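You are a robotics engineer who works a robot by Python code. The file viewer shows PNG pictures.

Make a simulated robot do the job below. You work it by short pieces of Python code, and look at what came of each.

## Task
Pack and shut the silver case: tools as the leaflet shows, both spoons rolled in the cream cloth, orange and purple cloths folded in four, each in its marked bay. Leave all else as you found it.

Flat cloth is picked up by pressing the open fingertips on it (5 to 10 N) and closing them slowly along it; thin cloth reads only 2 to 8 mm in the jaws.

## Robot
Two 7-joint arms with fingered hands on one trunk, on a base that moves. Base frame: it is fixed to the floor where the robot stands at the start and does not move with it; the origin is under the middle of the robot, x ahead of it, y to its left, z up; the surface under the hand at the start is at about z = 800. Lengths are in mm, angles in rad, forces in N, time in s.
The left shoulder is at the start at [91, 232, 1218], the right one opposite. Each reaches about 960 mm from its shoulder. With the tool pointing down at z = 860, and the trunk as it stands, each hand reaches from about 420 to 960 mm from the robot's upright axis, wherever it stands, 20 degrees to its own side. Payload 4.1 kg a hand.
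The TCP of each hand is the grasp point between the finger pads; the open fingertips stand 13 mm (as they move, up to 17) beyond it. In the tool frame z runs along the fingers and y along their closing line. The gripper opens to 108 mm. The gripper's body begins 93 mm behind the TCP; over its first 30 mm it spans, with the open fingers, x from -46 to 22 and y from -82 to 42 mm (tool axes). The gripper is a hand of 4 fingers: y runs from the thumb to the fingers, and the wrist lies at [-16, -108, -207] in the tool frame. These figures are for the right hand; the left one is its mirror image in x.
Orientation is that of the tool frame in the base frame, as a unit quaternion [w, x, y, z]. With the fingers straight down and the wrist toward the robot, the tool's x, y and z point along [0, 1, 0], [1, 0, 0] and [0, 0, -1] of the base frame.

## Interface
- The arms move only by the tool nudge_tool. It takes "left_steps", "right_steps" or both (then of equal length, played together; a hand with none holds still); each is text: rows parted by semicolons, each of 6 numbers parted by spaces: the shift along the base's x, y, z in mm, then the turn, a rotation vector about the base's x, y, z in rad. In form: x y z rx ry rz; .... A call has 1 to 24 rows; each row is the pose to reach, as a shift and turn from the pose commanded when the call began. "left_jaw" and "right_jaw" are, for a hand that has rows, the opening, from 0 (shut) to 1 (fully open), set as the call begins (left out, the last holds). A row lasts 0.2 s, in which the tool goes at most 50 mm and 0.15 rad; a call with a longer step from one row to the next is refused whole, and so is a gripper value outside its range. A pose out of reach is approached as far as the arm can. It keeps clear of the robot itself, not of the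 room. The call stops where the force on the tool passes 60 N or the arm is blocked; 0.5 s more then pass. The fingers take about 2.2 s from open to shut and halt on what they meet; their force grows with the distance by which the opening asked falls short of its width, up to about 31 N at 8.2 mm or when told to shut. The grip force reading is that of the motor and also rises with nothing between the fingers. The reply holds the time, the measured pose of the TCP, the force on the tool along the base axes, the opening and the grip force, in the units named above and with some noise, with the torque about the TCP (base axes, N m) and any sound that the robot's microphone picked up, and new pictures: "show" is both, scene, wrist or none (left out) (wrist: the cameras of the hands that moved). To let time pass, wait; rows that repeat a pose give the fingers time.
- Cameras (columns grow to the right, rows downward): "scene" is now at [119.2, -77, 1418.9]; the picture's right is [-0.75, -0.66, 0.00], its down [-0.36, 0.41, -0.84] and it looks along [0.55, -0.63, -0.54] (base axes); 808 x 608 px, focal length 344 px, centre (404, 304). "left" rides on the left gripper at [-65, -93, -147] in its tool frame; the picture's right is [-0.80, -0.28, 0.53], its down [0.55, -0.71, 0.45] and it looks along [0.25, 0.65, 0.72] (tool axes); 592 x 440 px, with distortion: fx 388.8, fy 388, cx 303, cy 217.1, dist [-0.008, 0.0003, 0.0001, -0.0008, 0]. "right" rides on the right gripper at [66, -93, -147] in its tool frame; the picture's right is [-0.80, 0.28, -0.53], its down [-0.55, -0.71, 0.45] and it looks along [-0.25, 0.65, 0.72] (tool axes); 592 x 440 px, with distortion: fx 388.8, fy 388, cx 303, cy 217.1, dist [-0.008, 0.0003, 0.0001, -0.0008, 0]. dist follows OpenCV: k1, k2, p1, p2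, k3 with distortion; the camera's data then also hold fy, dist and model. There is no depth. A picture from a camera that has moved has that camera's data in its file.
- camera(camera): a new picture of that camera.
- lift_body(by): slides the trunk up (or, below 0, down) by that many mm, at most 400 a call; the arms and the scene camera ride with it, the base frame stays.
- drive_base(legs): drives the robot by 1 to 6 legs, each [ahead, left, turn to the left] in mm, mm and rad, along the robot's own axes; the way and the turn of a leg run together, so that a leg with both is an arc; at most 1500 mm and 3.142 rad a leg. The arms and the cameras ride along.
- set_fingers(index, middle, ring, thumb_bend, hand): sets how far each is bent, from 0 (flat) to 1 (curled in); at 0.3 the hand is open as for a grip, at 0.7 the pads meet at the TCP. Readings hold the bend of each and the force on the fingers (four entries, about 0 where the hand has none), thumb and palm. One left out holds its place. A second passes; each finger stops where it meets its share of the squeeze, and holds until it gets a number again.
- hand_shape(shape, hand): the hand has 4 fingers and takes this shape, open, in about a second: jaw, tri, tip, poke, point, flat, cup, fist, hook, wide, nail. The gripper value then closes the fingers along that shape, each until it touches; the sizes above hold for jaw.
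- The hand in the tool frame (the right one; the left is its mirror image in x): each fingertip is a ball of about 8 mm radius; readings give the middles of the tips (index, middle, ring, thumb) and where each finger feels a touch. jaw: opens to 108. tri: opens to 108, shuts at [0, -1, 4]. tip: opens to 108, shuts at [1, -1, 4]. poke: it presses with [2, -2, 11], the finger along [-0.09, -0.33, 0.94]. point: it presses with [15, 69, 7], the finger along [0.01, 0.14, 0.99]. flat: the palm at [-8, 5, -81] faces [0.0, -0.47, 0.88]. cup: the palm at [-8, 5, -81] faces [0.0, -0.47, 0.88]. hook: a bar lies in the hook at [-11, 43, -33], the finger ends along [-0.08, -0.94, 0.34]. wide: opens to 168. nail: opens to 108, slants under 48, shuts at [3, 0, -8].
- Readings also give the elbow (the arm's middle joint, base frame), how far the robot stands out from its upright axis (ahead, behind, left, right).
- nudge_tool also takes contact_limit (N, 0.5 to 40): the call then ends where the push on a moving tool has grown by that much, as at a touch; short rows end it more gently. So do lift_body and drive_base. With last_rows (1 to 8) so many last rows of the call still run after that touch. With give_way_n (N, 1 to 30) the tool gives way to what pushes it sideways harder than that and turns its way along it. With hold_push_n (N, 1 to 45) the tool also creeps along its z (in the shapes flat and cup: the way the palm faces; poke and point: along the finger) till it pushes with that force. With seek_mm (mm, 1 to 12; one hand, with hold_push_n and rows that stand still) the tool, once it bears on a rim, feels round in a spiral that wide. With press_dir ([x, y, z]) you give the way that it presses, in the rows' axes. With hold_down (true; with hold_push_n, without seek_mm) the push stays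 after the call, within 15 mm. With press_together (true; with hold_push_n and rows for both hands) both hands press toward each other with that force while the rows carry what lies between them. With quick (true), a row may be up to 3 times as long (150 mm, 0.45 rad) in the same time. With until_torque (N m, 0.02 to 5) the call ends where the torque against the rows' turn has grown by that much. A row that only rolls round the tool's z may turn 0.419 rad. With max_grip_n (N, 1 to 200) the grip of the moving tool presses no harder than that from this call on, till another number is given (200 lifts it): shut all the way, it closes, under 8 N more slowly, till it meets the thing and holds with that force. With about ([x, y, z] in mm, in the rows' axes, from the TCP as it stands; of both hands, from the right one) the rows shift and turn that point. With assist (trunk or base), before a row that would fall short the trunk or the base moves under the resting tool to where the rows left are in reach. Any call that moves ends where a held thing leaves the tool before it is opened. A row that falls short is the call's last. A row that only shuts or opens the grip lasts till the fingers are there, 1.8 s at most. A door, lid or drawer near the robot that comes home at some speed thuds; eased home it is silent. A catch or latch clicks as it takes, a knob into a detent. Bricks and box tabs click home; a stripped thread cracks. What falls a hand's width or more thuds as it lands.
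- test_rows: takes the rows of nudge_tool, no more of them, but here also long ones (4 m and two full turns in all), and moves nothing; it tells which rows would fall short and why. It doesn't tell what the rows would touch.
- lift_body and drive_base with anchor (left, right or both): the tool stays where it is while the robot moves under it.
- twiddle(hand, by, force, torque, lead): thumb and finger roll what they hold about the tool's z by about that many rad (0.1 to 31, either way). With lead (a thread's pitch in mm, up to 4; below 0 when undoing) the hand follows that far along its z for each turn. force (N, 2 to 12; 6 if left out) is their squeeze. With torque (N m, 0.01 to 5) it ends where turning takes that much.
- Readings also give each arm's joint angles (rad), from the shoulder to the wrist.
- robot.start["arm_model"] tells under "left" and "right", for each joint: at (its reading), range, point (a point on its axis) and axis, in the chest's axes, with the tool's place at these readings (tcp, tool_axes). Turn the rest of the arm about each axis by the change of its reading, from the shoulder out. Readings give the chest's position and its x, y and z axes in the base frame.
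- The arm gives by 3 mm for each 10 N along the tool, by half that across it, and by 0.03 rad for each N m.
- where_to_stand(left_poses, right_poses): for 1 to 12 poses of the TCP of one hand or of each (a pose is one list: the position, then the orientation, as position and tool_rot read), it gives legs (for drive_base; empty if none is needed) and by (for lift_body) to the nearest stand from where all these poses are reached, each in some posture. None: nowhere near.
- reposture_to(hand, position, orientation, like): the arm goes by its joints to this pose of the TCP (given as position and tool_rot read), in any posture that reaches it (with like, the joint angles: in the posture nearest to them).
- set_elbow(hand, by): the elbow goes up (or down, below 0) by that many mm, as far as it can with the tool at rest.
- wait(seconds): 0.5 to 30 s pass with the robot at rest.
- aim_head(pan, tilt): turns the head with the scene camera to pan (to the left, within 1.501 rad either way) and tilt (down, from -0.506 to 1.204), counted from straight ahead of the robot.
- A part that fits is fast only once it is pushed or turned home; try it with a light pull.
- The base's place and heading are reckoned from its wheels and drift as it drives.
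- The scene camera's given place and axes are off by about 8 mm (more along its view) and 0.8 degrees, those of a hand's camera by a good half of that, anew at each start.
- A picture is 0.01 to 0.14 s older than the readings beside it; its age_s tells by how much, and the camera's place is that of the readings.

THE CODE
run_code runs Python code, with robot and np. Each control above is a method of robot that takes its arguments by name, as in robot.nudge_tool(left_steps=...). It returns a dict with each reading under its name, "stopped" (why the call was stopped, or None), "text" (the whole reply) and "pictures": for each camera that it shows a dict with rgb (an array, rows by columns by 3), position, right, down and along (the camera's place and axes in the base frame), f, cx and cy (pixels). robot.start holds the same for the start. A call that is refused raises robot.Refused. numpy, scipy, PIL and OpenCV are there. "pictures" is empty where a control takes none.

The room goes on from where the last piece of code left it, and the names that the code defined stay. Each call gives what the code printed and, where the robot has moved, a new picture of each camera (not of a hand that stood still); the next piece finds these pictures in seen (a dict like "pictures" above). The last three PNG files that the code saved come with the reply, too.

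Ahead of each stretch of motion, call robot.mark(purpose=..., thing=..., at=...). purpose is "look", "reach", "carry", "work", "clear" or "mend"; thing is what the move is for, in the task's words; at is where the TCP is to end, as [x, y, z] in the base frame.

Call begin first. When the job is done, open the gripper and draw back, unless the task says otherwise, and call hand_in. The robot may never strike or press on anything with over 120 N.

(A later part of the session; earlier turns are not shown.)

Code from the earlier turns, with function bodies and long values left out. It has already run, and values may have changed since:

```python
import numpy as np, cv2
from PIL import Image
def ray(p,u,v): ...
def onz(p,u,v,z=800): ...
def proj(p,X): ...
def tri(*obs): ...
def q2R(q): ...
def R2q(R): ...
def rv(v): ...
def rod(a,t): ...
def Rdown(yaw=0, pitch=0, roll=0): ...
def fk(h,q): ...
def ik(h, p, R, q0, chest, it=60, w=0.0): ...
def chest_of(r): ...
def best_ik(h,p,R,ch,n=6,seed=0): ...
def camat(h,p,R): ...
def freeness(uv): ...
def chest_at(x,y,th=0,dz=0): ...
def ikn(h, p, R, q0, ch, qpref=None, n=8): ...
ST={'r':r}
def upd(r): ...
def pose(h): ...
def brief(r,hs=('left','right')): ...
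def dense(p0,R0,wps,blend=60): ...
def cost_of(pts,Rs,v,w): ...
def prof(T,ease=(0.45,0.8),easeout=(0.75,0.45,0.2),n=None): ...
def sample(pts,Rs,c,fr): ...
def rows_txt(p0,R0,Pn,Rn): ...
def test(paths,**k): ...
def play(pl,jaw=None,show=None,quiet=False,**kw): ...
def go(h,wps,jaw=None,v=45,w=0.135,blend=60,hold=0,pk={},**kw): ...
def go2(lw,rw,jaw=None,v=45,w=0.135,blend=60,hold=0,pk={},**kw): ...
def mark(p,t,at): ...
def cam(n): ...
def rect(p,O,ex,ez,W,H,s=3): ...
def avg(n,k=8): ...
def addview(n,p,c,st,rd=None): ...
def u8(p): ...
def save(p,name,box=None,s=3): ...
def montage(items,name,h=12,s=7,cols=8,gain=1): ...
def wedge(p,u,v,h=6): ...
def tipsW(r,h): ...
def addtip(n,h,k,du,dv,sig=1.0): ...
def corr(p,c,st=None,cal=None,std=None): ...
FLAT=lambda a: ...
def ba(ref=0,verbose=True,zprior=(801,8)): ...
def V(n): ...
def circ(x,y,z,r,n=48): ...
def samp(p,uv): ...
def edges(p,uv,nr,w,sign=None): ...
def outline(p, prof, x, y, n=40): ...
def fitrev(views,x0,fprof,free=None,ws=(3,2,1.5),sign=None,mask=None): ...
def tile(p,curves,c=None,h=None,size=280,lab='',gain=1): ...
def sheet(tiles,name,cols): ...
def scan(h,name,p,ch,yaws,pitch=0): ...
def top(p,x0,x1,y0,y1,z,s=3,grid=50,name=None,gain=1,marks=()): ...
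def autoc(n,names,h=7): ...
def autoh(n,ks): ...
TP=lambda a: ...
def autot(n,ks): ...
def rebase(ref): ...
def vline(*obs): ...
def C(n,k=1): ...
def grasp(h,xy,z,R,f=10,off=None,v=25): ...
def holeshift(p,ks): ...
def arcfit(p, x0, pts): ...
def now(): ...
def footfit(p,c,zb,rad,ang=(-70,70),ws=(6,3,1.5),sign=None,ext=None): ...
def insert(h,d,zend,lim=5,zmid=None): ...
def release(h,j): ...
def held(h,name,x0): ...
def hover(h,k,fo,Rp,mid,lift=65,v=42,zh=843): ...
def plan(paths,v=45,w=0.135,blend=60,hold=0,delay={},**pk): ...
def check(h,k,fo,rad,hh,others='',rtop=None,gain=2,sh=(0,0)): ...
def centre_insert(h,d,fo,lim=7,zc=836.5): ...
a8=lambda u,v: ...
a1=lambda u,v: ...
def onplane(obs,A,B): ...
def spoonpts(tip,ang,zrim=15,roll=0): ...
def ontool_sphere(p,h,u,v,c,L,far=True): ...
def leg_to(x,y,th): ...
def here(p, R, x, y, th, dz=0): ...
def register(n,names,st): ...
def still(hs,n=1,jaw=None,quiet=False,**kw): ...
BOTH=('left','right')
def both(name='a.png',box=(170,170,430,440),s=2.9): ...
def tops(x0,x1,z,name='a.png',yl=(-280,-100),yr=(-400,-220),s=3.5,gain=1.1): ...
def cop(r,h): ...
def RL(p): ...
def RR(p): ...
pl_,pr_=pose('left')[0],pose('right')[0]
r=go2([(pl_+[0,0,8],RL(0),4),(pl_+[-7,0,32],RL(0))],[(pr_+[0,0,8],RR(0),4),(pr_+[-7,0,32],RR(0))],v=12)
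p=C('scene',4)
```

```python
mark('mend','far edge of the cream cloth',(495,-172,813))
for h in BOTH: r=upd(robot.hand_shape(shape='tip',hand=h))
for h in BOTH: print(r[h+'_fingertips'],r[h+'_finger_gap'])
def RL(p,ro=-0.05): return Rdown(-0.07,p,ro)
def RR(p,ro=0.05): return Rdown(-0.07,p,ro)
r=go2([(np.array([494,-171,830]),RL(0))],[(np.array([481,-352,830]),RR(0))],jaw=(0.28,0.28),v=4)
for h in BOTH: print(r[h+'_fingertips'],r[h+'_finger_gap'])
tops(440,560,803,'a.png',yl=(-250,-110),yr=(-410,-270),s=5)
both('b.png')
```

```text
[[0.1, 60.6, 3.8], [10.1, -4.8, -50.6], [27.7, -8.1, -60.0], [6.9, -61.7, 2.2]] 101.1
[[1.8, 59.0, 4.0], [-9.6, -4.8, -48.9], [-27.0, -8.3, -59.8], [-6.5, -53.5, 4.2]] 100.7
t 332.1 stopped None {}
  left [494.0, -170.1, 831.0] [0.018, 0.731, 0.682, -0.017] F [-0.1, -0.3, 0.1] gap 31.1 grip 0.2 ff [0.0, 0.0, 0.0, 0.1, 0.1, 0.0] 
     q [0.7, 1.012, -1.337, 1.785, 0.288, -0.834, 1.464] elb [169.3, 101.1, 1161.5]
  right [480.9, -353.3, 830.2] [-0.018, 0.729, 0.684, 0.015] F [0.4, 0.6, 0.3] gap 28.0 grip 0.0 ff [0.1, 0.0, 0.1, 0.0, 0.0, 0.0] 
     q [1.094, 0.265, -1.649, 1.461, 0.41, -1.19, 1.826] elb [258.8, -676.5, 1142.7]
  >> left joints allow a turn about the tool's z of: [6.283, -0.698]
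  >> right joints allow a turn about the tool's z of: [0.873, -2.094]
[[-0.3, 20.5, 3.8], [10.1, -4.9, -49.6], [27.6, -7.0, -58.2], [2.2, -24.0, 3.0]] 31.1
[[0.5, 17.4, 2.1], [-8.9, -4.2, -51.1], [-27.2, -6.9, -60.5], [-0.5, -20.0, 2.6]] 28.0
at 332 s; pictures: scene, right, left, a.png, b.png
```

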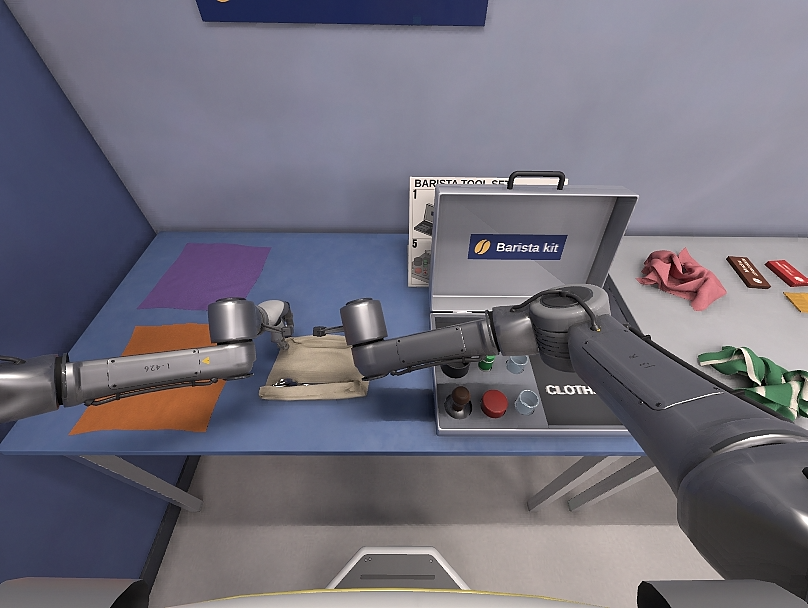

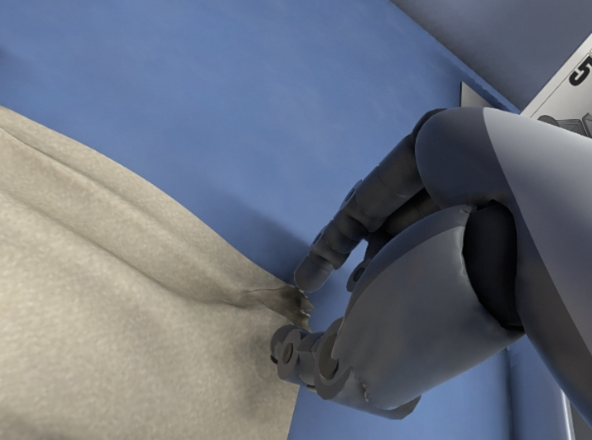

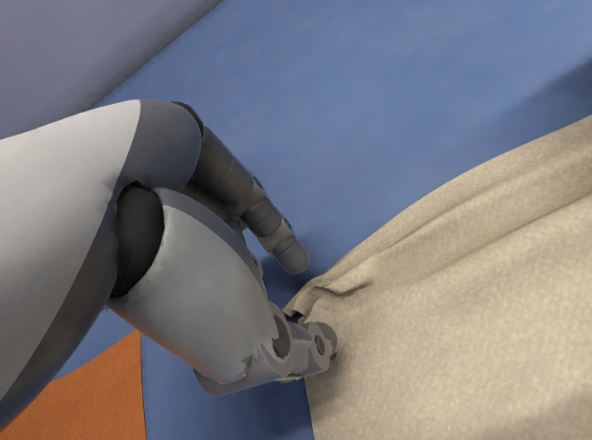

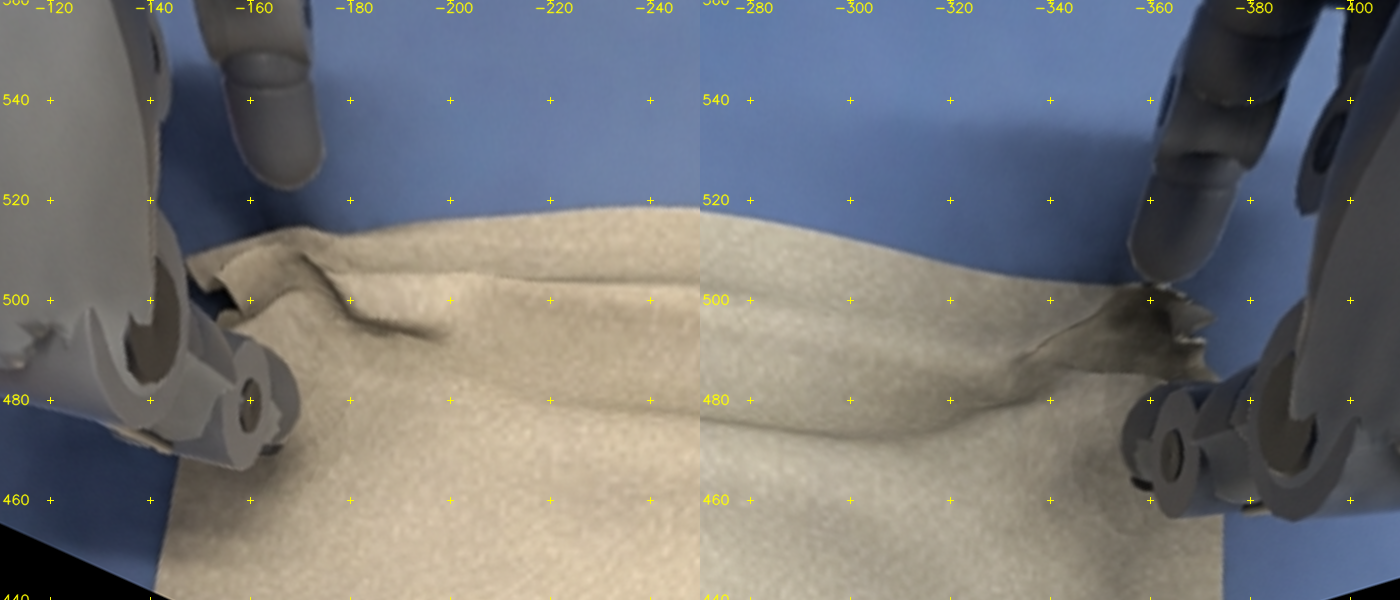

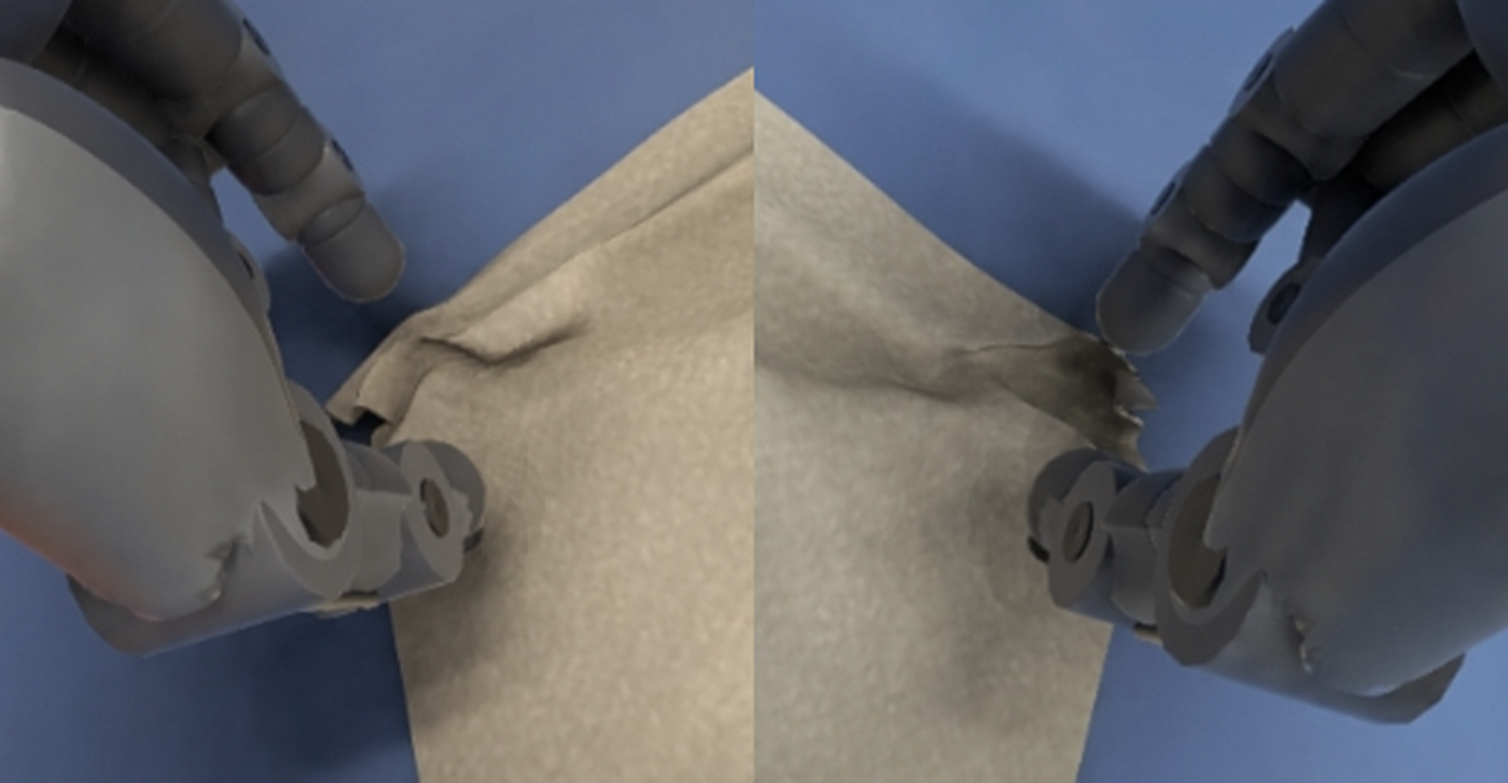

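```python
r=go2([(np.array([498,-170,828]),RL(0),4),(np.array([498,-170,817]),RL(0))],[(np.array([487,-354,828]),RR(0),4),(np.array([487,-354,817]),RR(0))],v=10,quiet=True)
r=still(BOTH,4,hold_push_n=5)
for h in BOTH: print(h,r[h+'_wrist_torque'],r.get(h+'_mean force'),cop(r,h))
both('c.png')
r=still(BOTH,6,jaw=0,hold_push_n=4)
both('b.png')
```

```text
t 334.1 stopped None {}
  left [497.4, -171.7, 813.0] [0.018, 0.731, 0.682, -0.017] F [1.2, 1.3, 6.7] gap 31.9 grip 0.0 ff [2.7, 0.1, 0.0, 0.0, 0.8, 0.0] 
     q [0.681, 0.976, -1.332, 1.721, 0.265, -0.803, 1.459] elb [172.6, 90.4, 1153.3]
  right [486.9, -352.4, 812.7] [-0.017, 0.732, 0.681, 0.02] F [-0.5, -0.3, 3.4] gap 30.9 grip 0.1 ff [0.0, 0.0, 0.0, 0.0, 0.0, 0.1] 
     q [1.07, 0.241, -1.653, 1.388, 0.389, -1.147, 1.826] elb [251.9, -670.9, 1132.9]
  >> left joints allow a turn about the tool's z of: [2.618, -0.698]
  >> right joints allow a turn about the tool's z of: [0.873, -1.92]
   tips [[-0.5, 22.8, 3.3], [10.1, -4.9, -49.6], [26.8, -7.1, -60.0], [0.9, -23.0, 3.1]]
   tips [[-0.1, 21.5, 3.7], [-8.9, -4.2, -51.1], [-26.9, -6.6, -60.2], [-2.1, -23.6, 3.6]]
left [0.03, 0.05, -0.02] [0.05, 0.49, 1.82] (array([-9.6,  2.1]), array([1.2, 1.3, 6.7]))
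right [0.0, 0.11, 0.02] [0.17, 0.06, 1.43] (array([-30.6,   1.1]), array([-0.5, -0.3,  3.4]))
t 336.1 stopped None {}
  left [496.8, -171.1, 813.7] [0.018, 0.731, 0.681, -0.018] F [-0.7, 1.2, 3.5] gap 0.0 grip 31.2 ff [0.1, 0.0, 0.1, 0.0, 0.0, 0.0] 
     q [0.682, 0.979, -1.332, 1.728, 0.272, -0.805, 1.456] elb [174.5, 89.9, 1151.7]
  right [488.8, -353.0, 813.0] [-0.017, 0.732, 0.681, 0.02] F [0.7, -1.1, 5.3] gap 0.1 grip 31.1 ff [0.0, 0.0, 0.0, 0.0, 0.2, 0.0] 
     q [1.07, 0.241, -1.651, 1.386, 0.389, -1.147, 1.824] elb [251.9, -670.9, 1132.9]
  >> left joints allow a turn about the tool's z of: [2.618, -0.698]
  >> right joints allow a turn about the tool's z of: [0.873, -1.92]
   tips [[-1.4, 3.6, 3.7], [10.1, -4.3, -52.0], [26.9, -7.0, -60.6], [-1.1, -6.6, 4.3]]
   tips [[2.3, 4.5, 5.6], [-8.1, -4.2, -52.7], [-26.7, -7.1, -60.9], [1.0, -8.7, 3.7]]
at 336 s; pictures: scene, right, left, c.png, b.png
```

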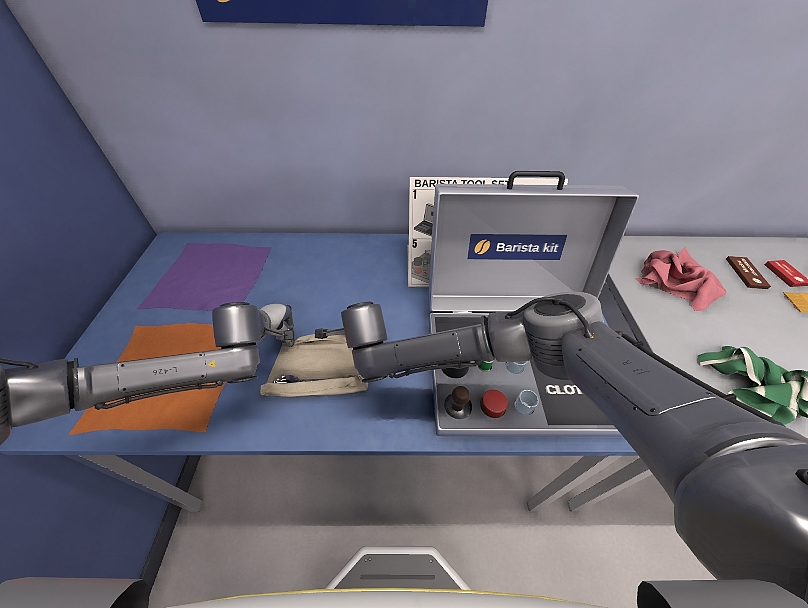

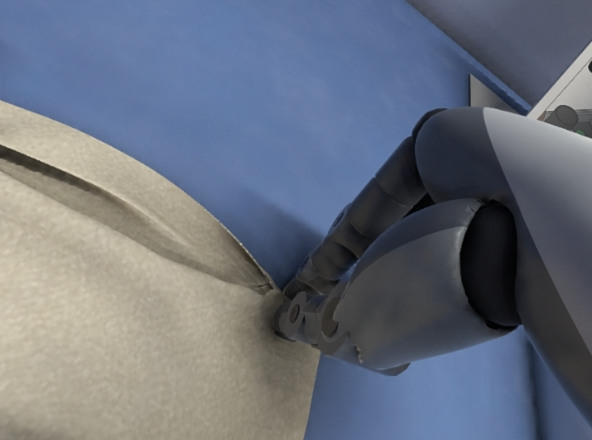

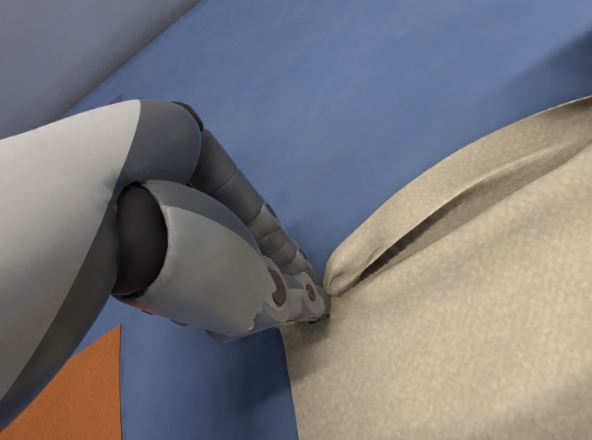

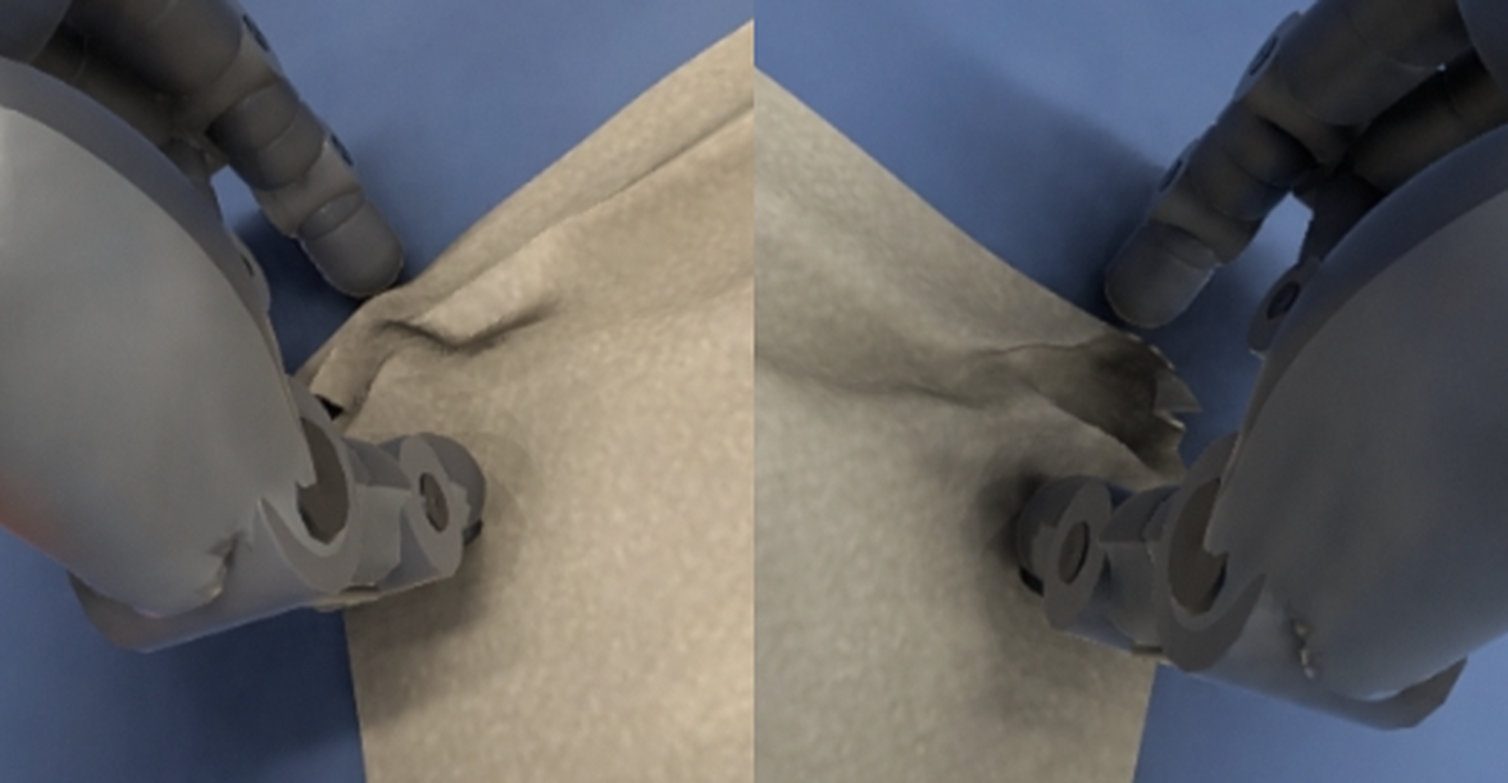

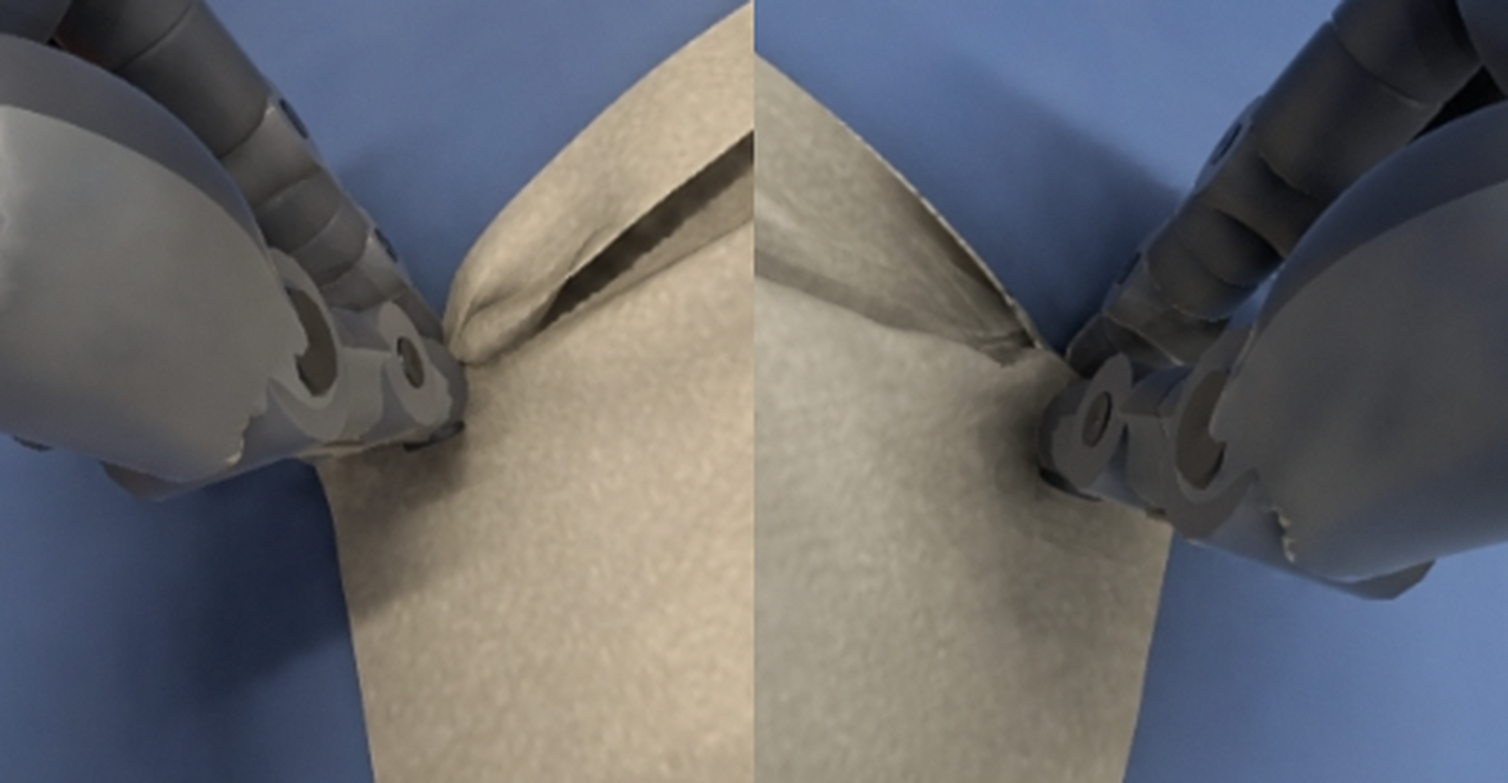

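```python
mark('work','cream cloth: wrap the long side over the spoons',(470,-168,868))
r=go2([(np.array([495,-171,830]),RL(0),10),(np.array([470,-168,866]),RL(0.1))],[(np.array([487,-353,830]),RR(0),10),(np.array([462,-351,866]),RR(0.1))],v=20)
for h in BOTH: print(r[h+'_fingertips'])
save(np.hstack([cam('left')['rgb'],cam('right')['rgb']]),'c.png',None,1.4)
p=C('scene',4)
top(p,300,560,-420,-80,810,3,grid=20,name='b.png')
```

```text
t 338.1 stopped None {}
  left [471.6, -167.0, 863.8] [0.049, 0.73, 0.681, 0.017] F [0.5, 0.3, -0.1] gap 0.0 grip 31.3 ff [0.1, 0.0, 0.0, 0.1, 0.0, 0.1] 
     q [0.614, 1.077, -1.269, 1.932, 0.133, -0.901, 1.527] elb [144.0, 118.5, 1163.9]
  right [462.8, -350.8, 865.6] [0.021, 0.73, 0.681, 0.053] F [0.4, 0.4, -0.3] gap 0.1 grip 30.7 ff [0.0, 0.0, 0.0, 0.0, 0.0, 0.1] 
     q [1.091, 0.298, -1.649, 1.614, 0.286, -1.337, 1.904] elb [257.2, -690.4, 1145.0]
  >> left joints allow a turn about the tool's z of: [6.109, -0.873]
  >> right joints allow a turn about the tool's z of: [0.873, -2.793]
[[-1.9, 3.9, 4.3], [9.6, -3.0, -56.6], [26.8, -7.8, -63.9], [-2.0, -6.2, 5.4]]
[[1.8, 5.5, 4.3], [-8.8, -3.3, -63.0], [-27.2, -5.2, -70.8], [1.2, -7.7, 4.4]]
at 339 s; pictures: scene, right, left, c.png, b.png
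```

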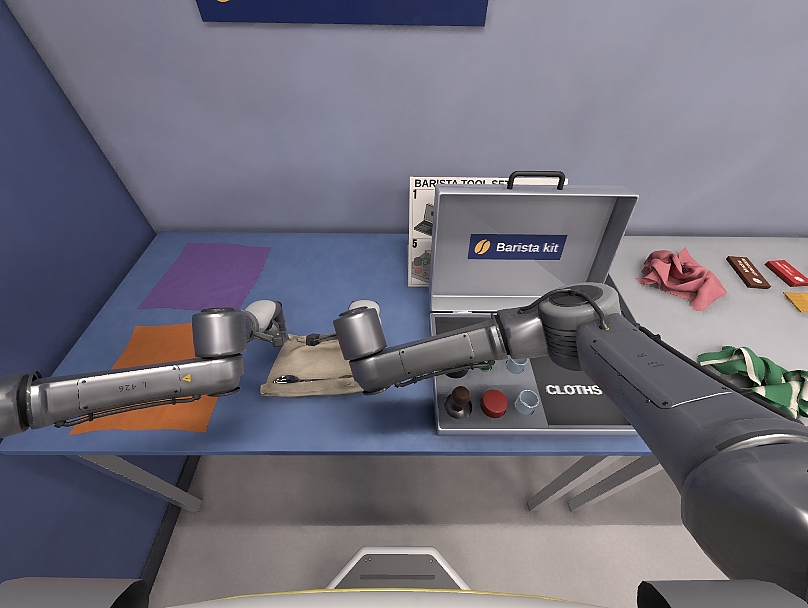

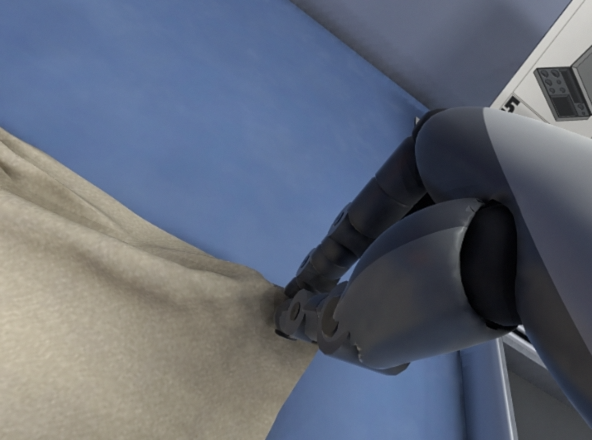

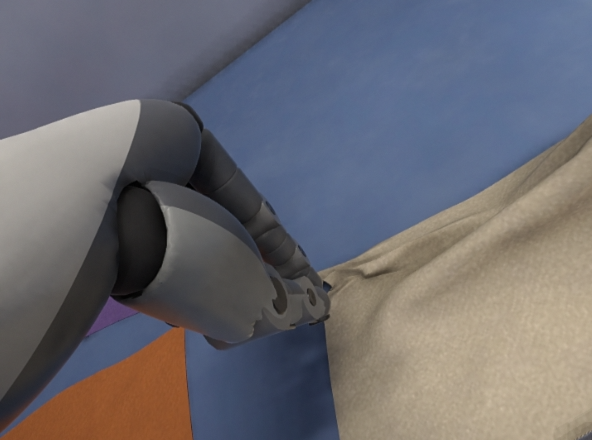

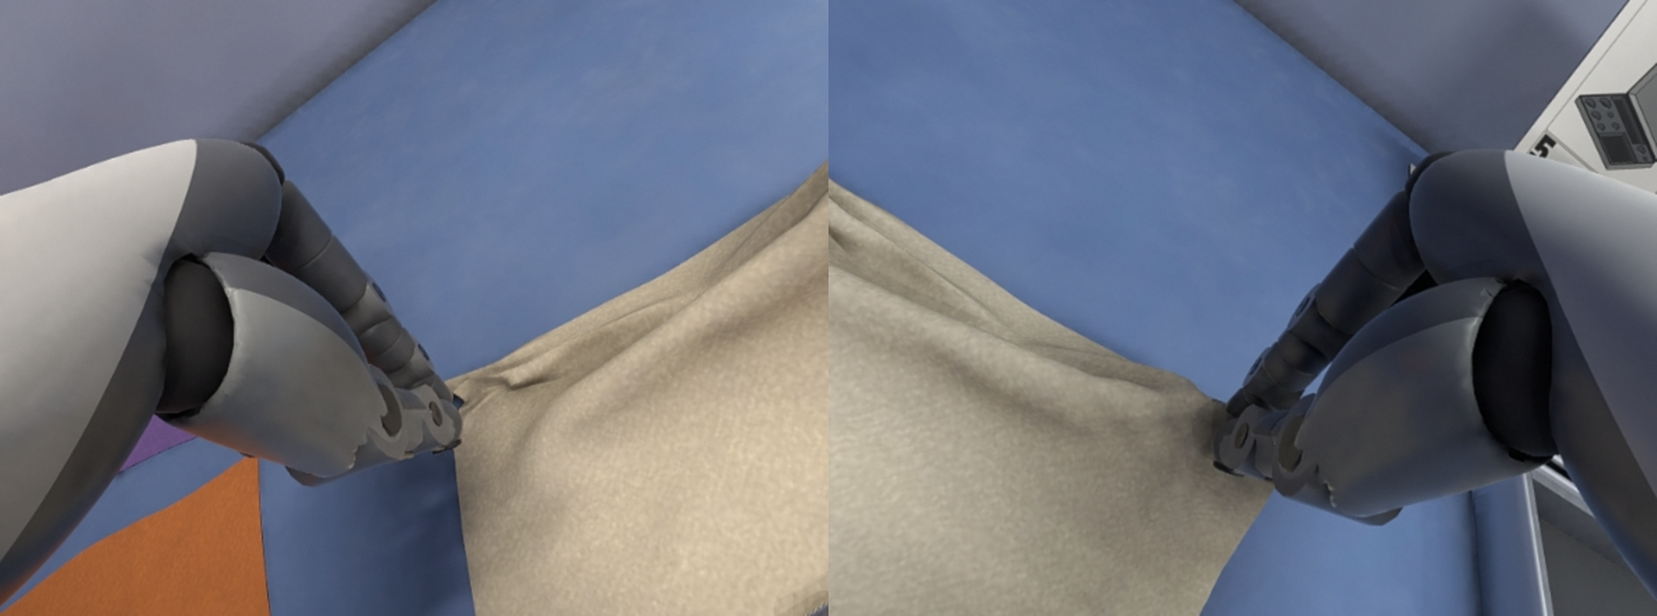

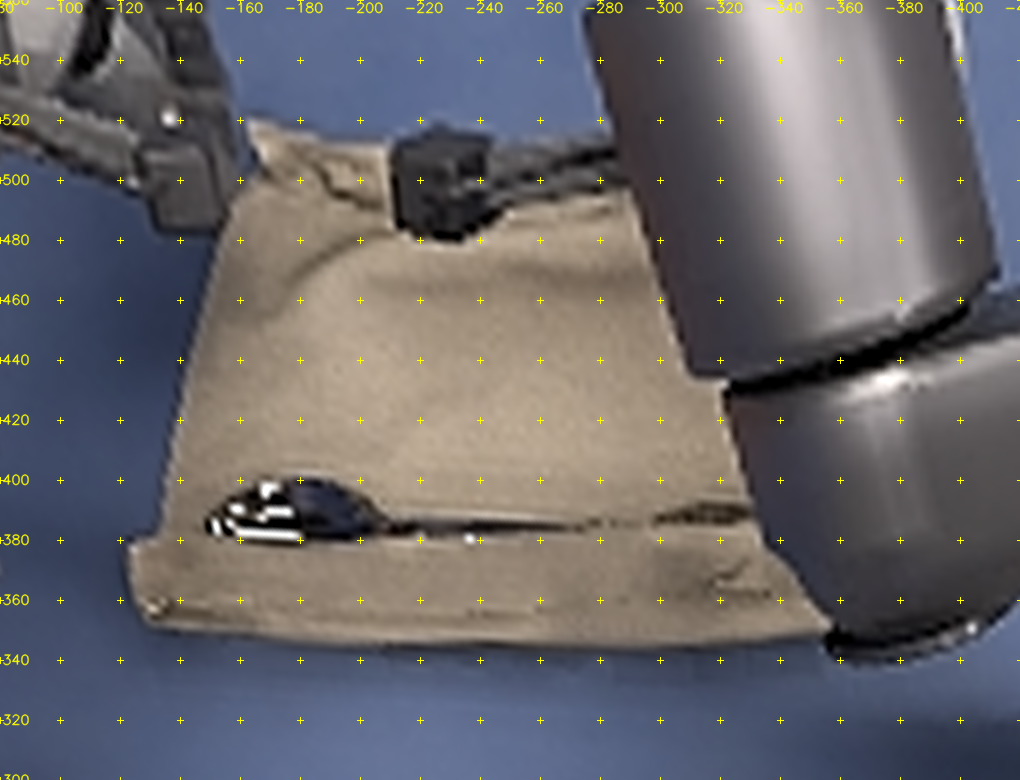

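```python
mark('mend','far edge of the cream cloth',(487,-185,814))
r=upd(robot.hand_shape(shape='tri',hand='left'))
r=go('left',[(np.array([486,-184,845]),RL(0.0,-0.02),10),(np.array([486,-184,832]),RL(0.0,-0.02))],jaw=0.26,v=7)
print(r['left_fingertips'])
top(C('left',2),420,560,-290,-110,804,5,grid=20,name='a.png',gain=1.1)
```

```text
t 341.8 stopped None {}
  left [485.6, -185.1, 832.7] [0.01, 0.73, 0.683, -0.009] F [-0.2, 0.6, -0.7] gap 28.4 grip 0.1 ff [0.1, 0.0, 0.1, 0.1, 0.1, 0.1] 
     q [0.696, 0.991, -1.33, 1.822, 0.272, -0.908, 1.466] elb [175.5, 92.7, 1156.5]
  >> left joints allow a turn about the tool's z of: [6.283, -0.524]
[[-8.8, 21.1, 5.3], [8.9, 20.5, 3.4], [26.5, -6.7, -60.5], [1.8, -22.3, 2.4]]
at 342 s; pictures: scene, left, a.png
```

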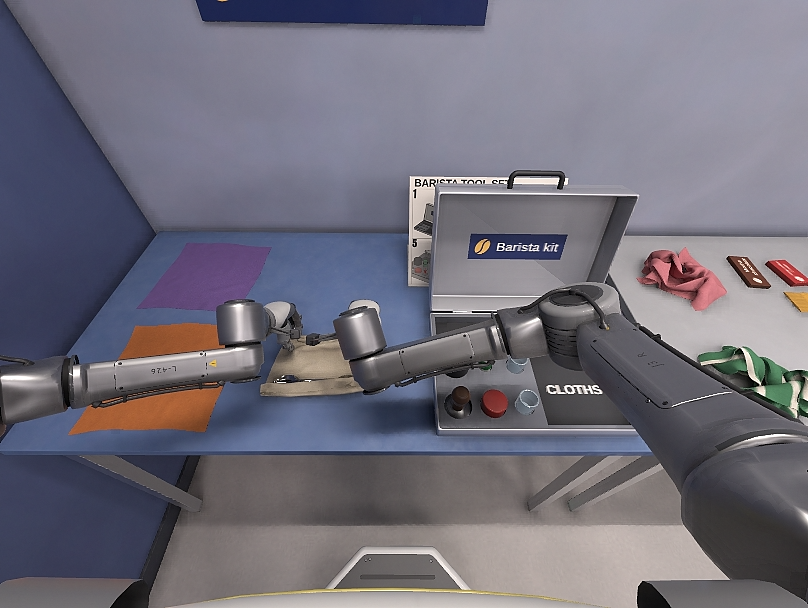

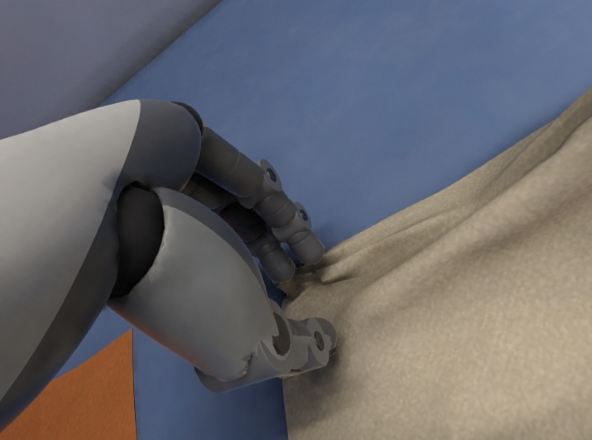

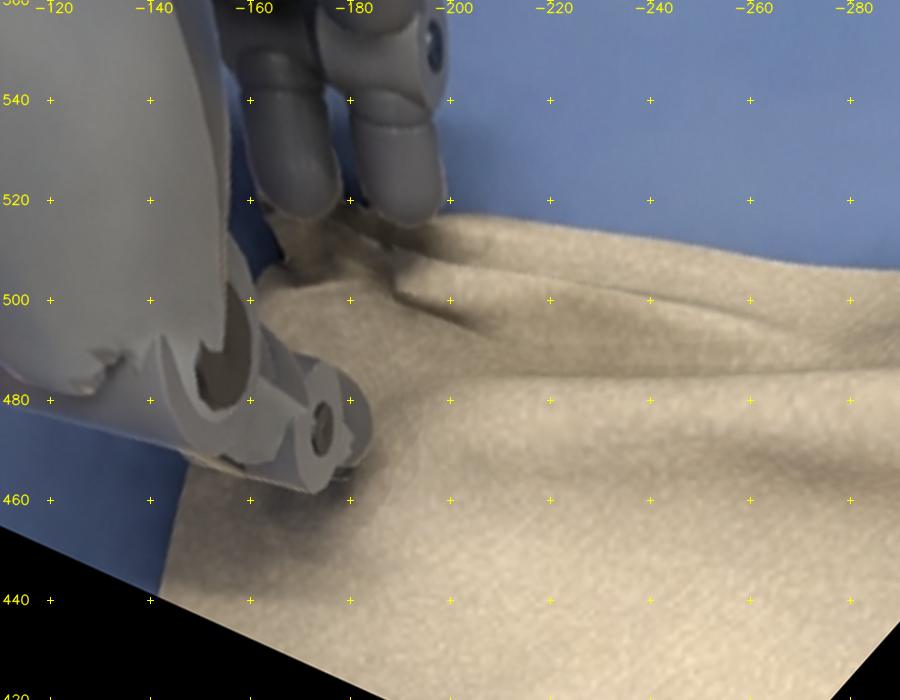

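```python
r=go('left',[(np.array([492.5,-186,828]),RL(0.0,-0.02),4),(np.array([492.5,-186,817]),RL(0.0,-0.02))],v=10,quiet=True)
r=still(('left',),5,hold_push_n=7)
print(r['left_wrist_torque'],r.get('left_mean force'),cop(r,'left'))
save(cam('left'),'c.png',(170,170,430,440),2.9)
```

```text
t 344.4 stopped None {}
  left [492.6, -187.5, 813.5] [0.007, 0.731, 0.683, -0.008] F [-1.3, 1.2, 9.9] gap 27.0 grip 0.1 ff [0.1, 0.1, 0.1, 0.1, 3.3, 0.0] 
     q [0.686, 0.946, -1.332, 1.745, 0.258, -0.878, 1.454] elb [178.1, 81.7, 1143.0]
  >> left joints allow a turn about the tool's z of: [6.283, -0.524]
   tips [[-11.0, 21.7, 3.9], [8.3, 21.7, 4.2], [26.5, -6.7, -60.5], [1.8, -22.3, 2.4]]
[0.0, 0.2, -0.07] [0.01, 0.43, 5.42] (array([-18.6,  -1.5]), array([-1.3,  1.2,  9.9]))
at 344 s; pictures: scene, left, c.png
```

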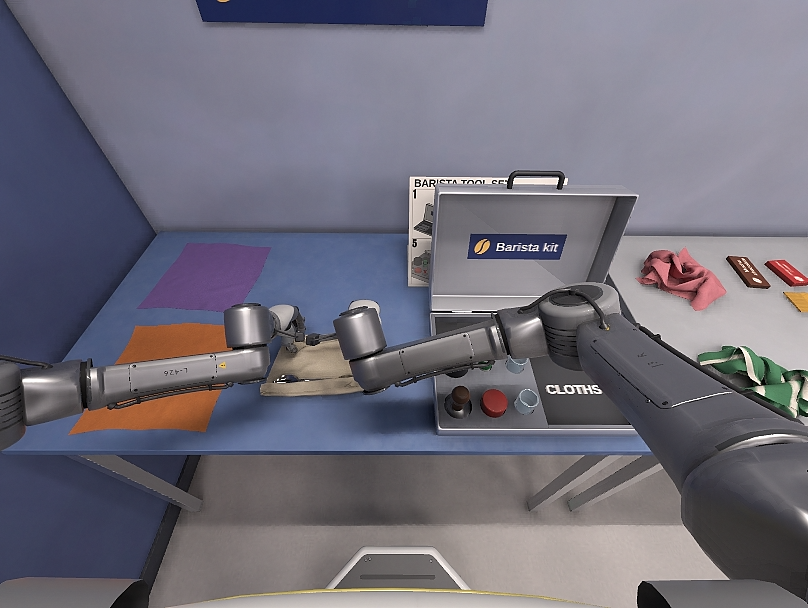

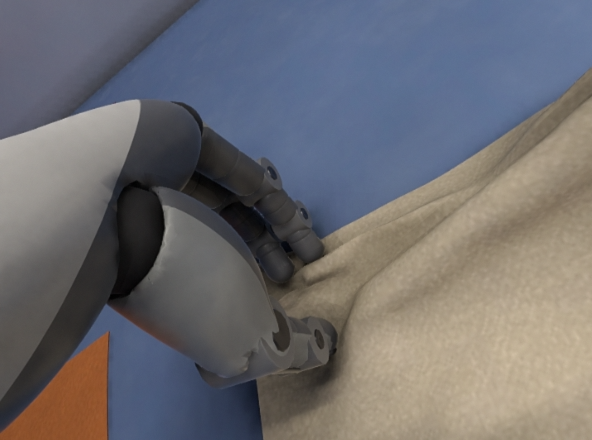

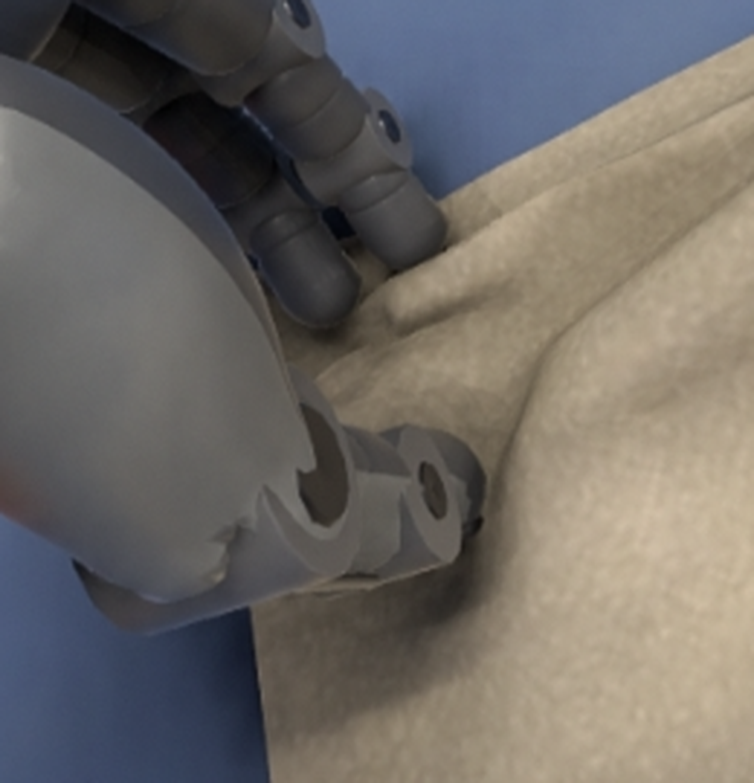

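```python
r=upd(robot.nudge_tool(left_steps='; '.join(['0 0 0 0 0.008 0']*4),left_jaw=0,hold_push_n=7));brief(r,('left',));print(r['left_fingertips'])
mark('work','cream cloth: wrap the long side over the spoons',(472,-178,862))
p0=pose('left')[0]
r=go('left',[(p0+[0,0,3],RL(0,-0.02),1),(p0+[-1,0,10],RL(0,-0.02))],jaw=0,v=3.5,quiet=True);print(r['left_fingertips'],r['left_grip_force'])
r=go('left',[(np.array([486,-182,842]),RL(0.04,-0.06),10),(np.array([472,-177,864]),RL(0.1,-0.1))],v=15);print(r['left_fingertips'])
save(np.hstack([cam('left')['rgb'],cam('right')['rgb']]),'c.png',None,1.4)
```

```text
t 345.7 stopped None {}
  left [493.0, -185.5, 813.4] [0.003, 0.732, 0.682, -0.01] F [0.6, 0.5, 7.0] gap 0.1 grip 0.1 ff [1.2, 0.3, 0.1, 0.1, 0.5, 0.0] 
     q [0.691, 0.948, -1.333, 1.747, 0.274, -0.88, 1.445] elb [181.1, 82.9, 1146.7]
  >> left joints allow a turn about the tool's z of: [6.283, -0.524]
[[-10.2, 5.9, 4.9], [8.7, 4.3, 4.4], [26.5, -6.7, -60.5], [-0.6, -9.4, 3.5]]
[[-11.3, 4.1, 4.6], [10.4, -0.4, 3.3], [27.1, -3.7, -70.5], [-1.5, -8.0, 4.1]] 30.9
t 349.2 stopped None {}
  left [471.7, -178.0, 864.0] [0.07, 0.729, 0.68, -0.003] F [0.3, -0.6, -0.1] gap 0.1 grip 31.1 ff [0.0, 0.0, 0.0, 0.0, 0.0, 0.0] 
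     q [0.59, 1.066, -1.232, 1.923, 0.141, -0.855, 1.532] elb [140.6, 120.5, 1161.1]
  >> left joints allow a turn about the tool's z of: [6.109, -0.698]
[[-11.3, 4.1, 4.6], [10.4, -0.4, 3.3], [27.1, -3.7, -70.5], [-1.5, -8.0, 4.1]]
at 349 s; pictures: scene, left, c.png
```

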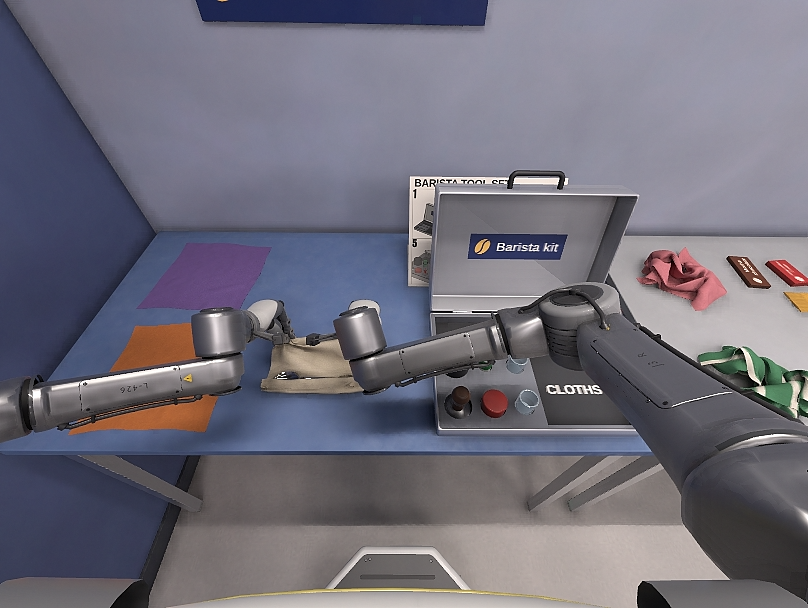

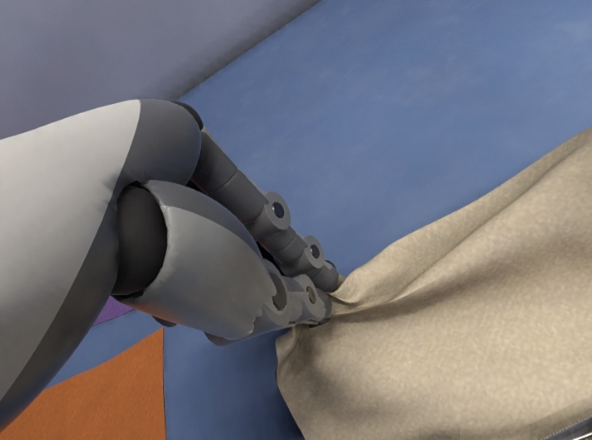

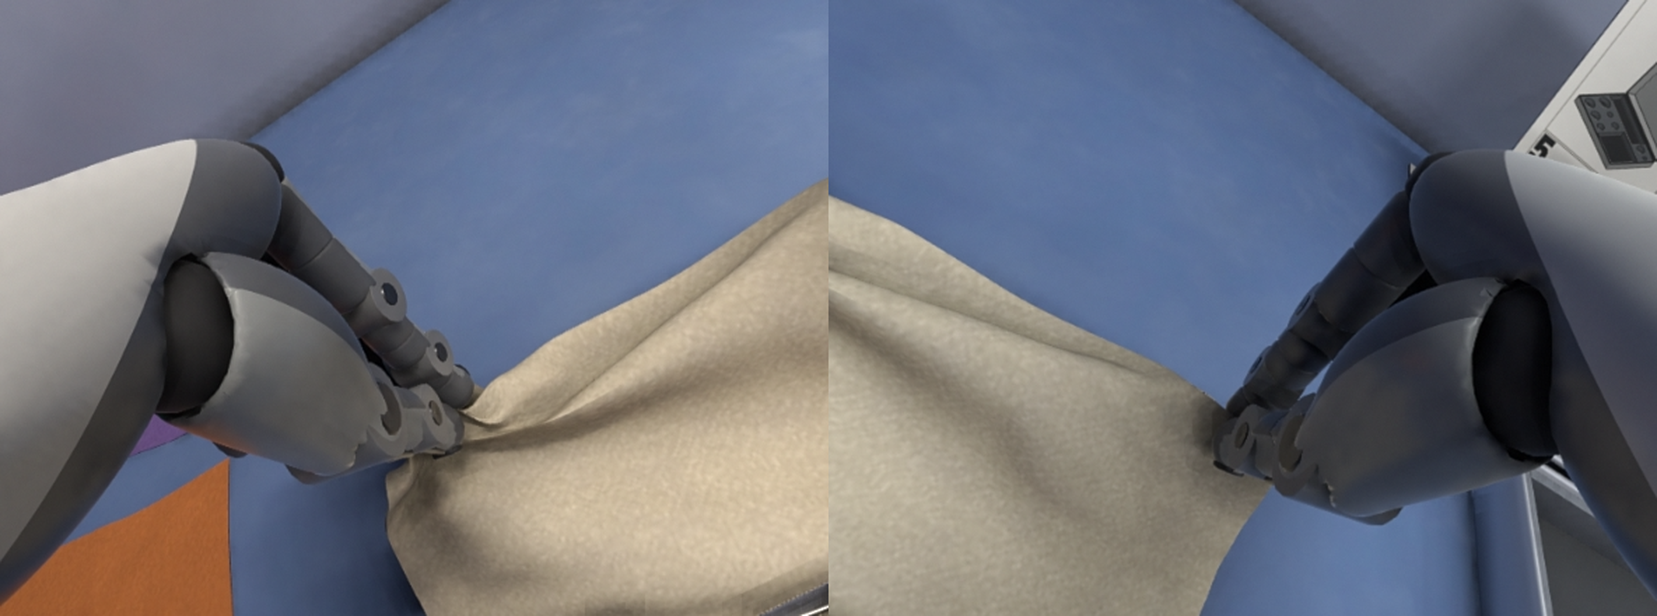

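```python
a=top(C('right',2),400,560,-420,-220,803,4,grid=20,gain=1.1)
b=top(C('left',2),400,560,-300,-100,803,4,grid=20,gain=1.1)
Image.fromarray(np.hstack([b,a])).save('a.png')
p=C('scene',4)
top(p,300,560,-420,-80,810,3,grid=20,name='b.png')
print(ST['r']['right_fingertips'],ST['r']['right_finger_gap'])
```

```text
[[1.8, 5.5, 4.3], [-8.8, -3.3, -63.0], [-27.2, -5.2, -70.8], [1.2, -7.7, 4.4]] 0.1
at 350 s; pictures: a.png, b.png
```

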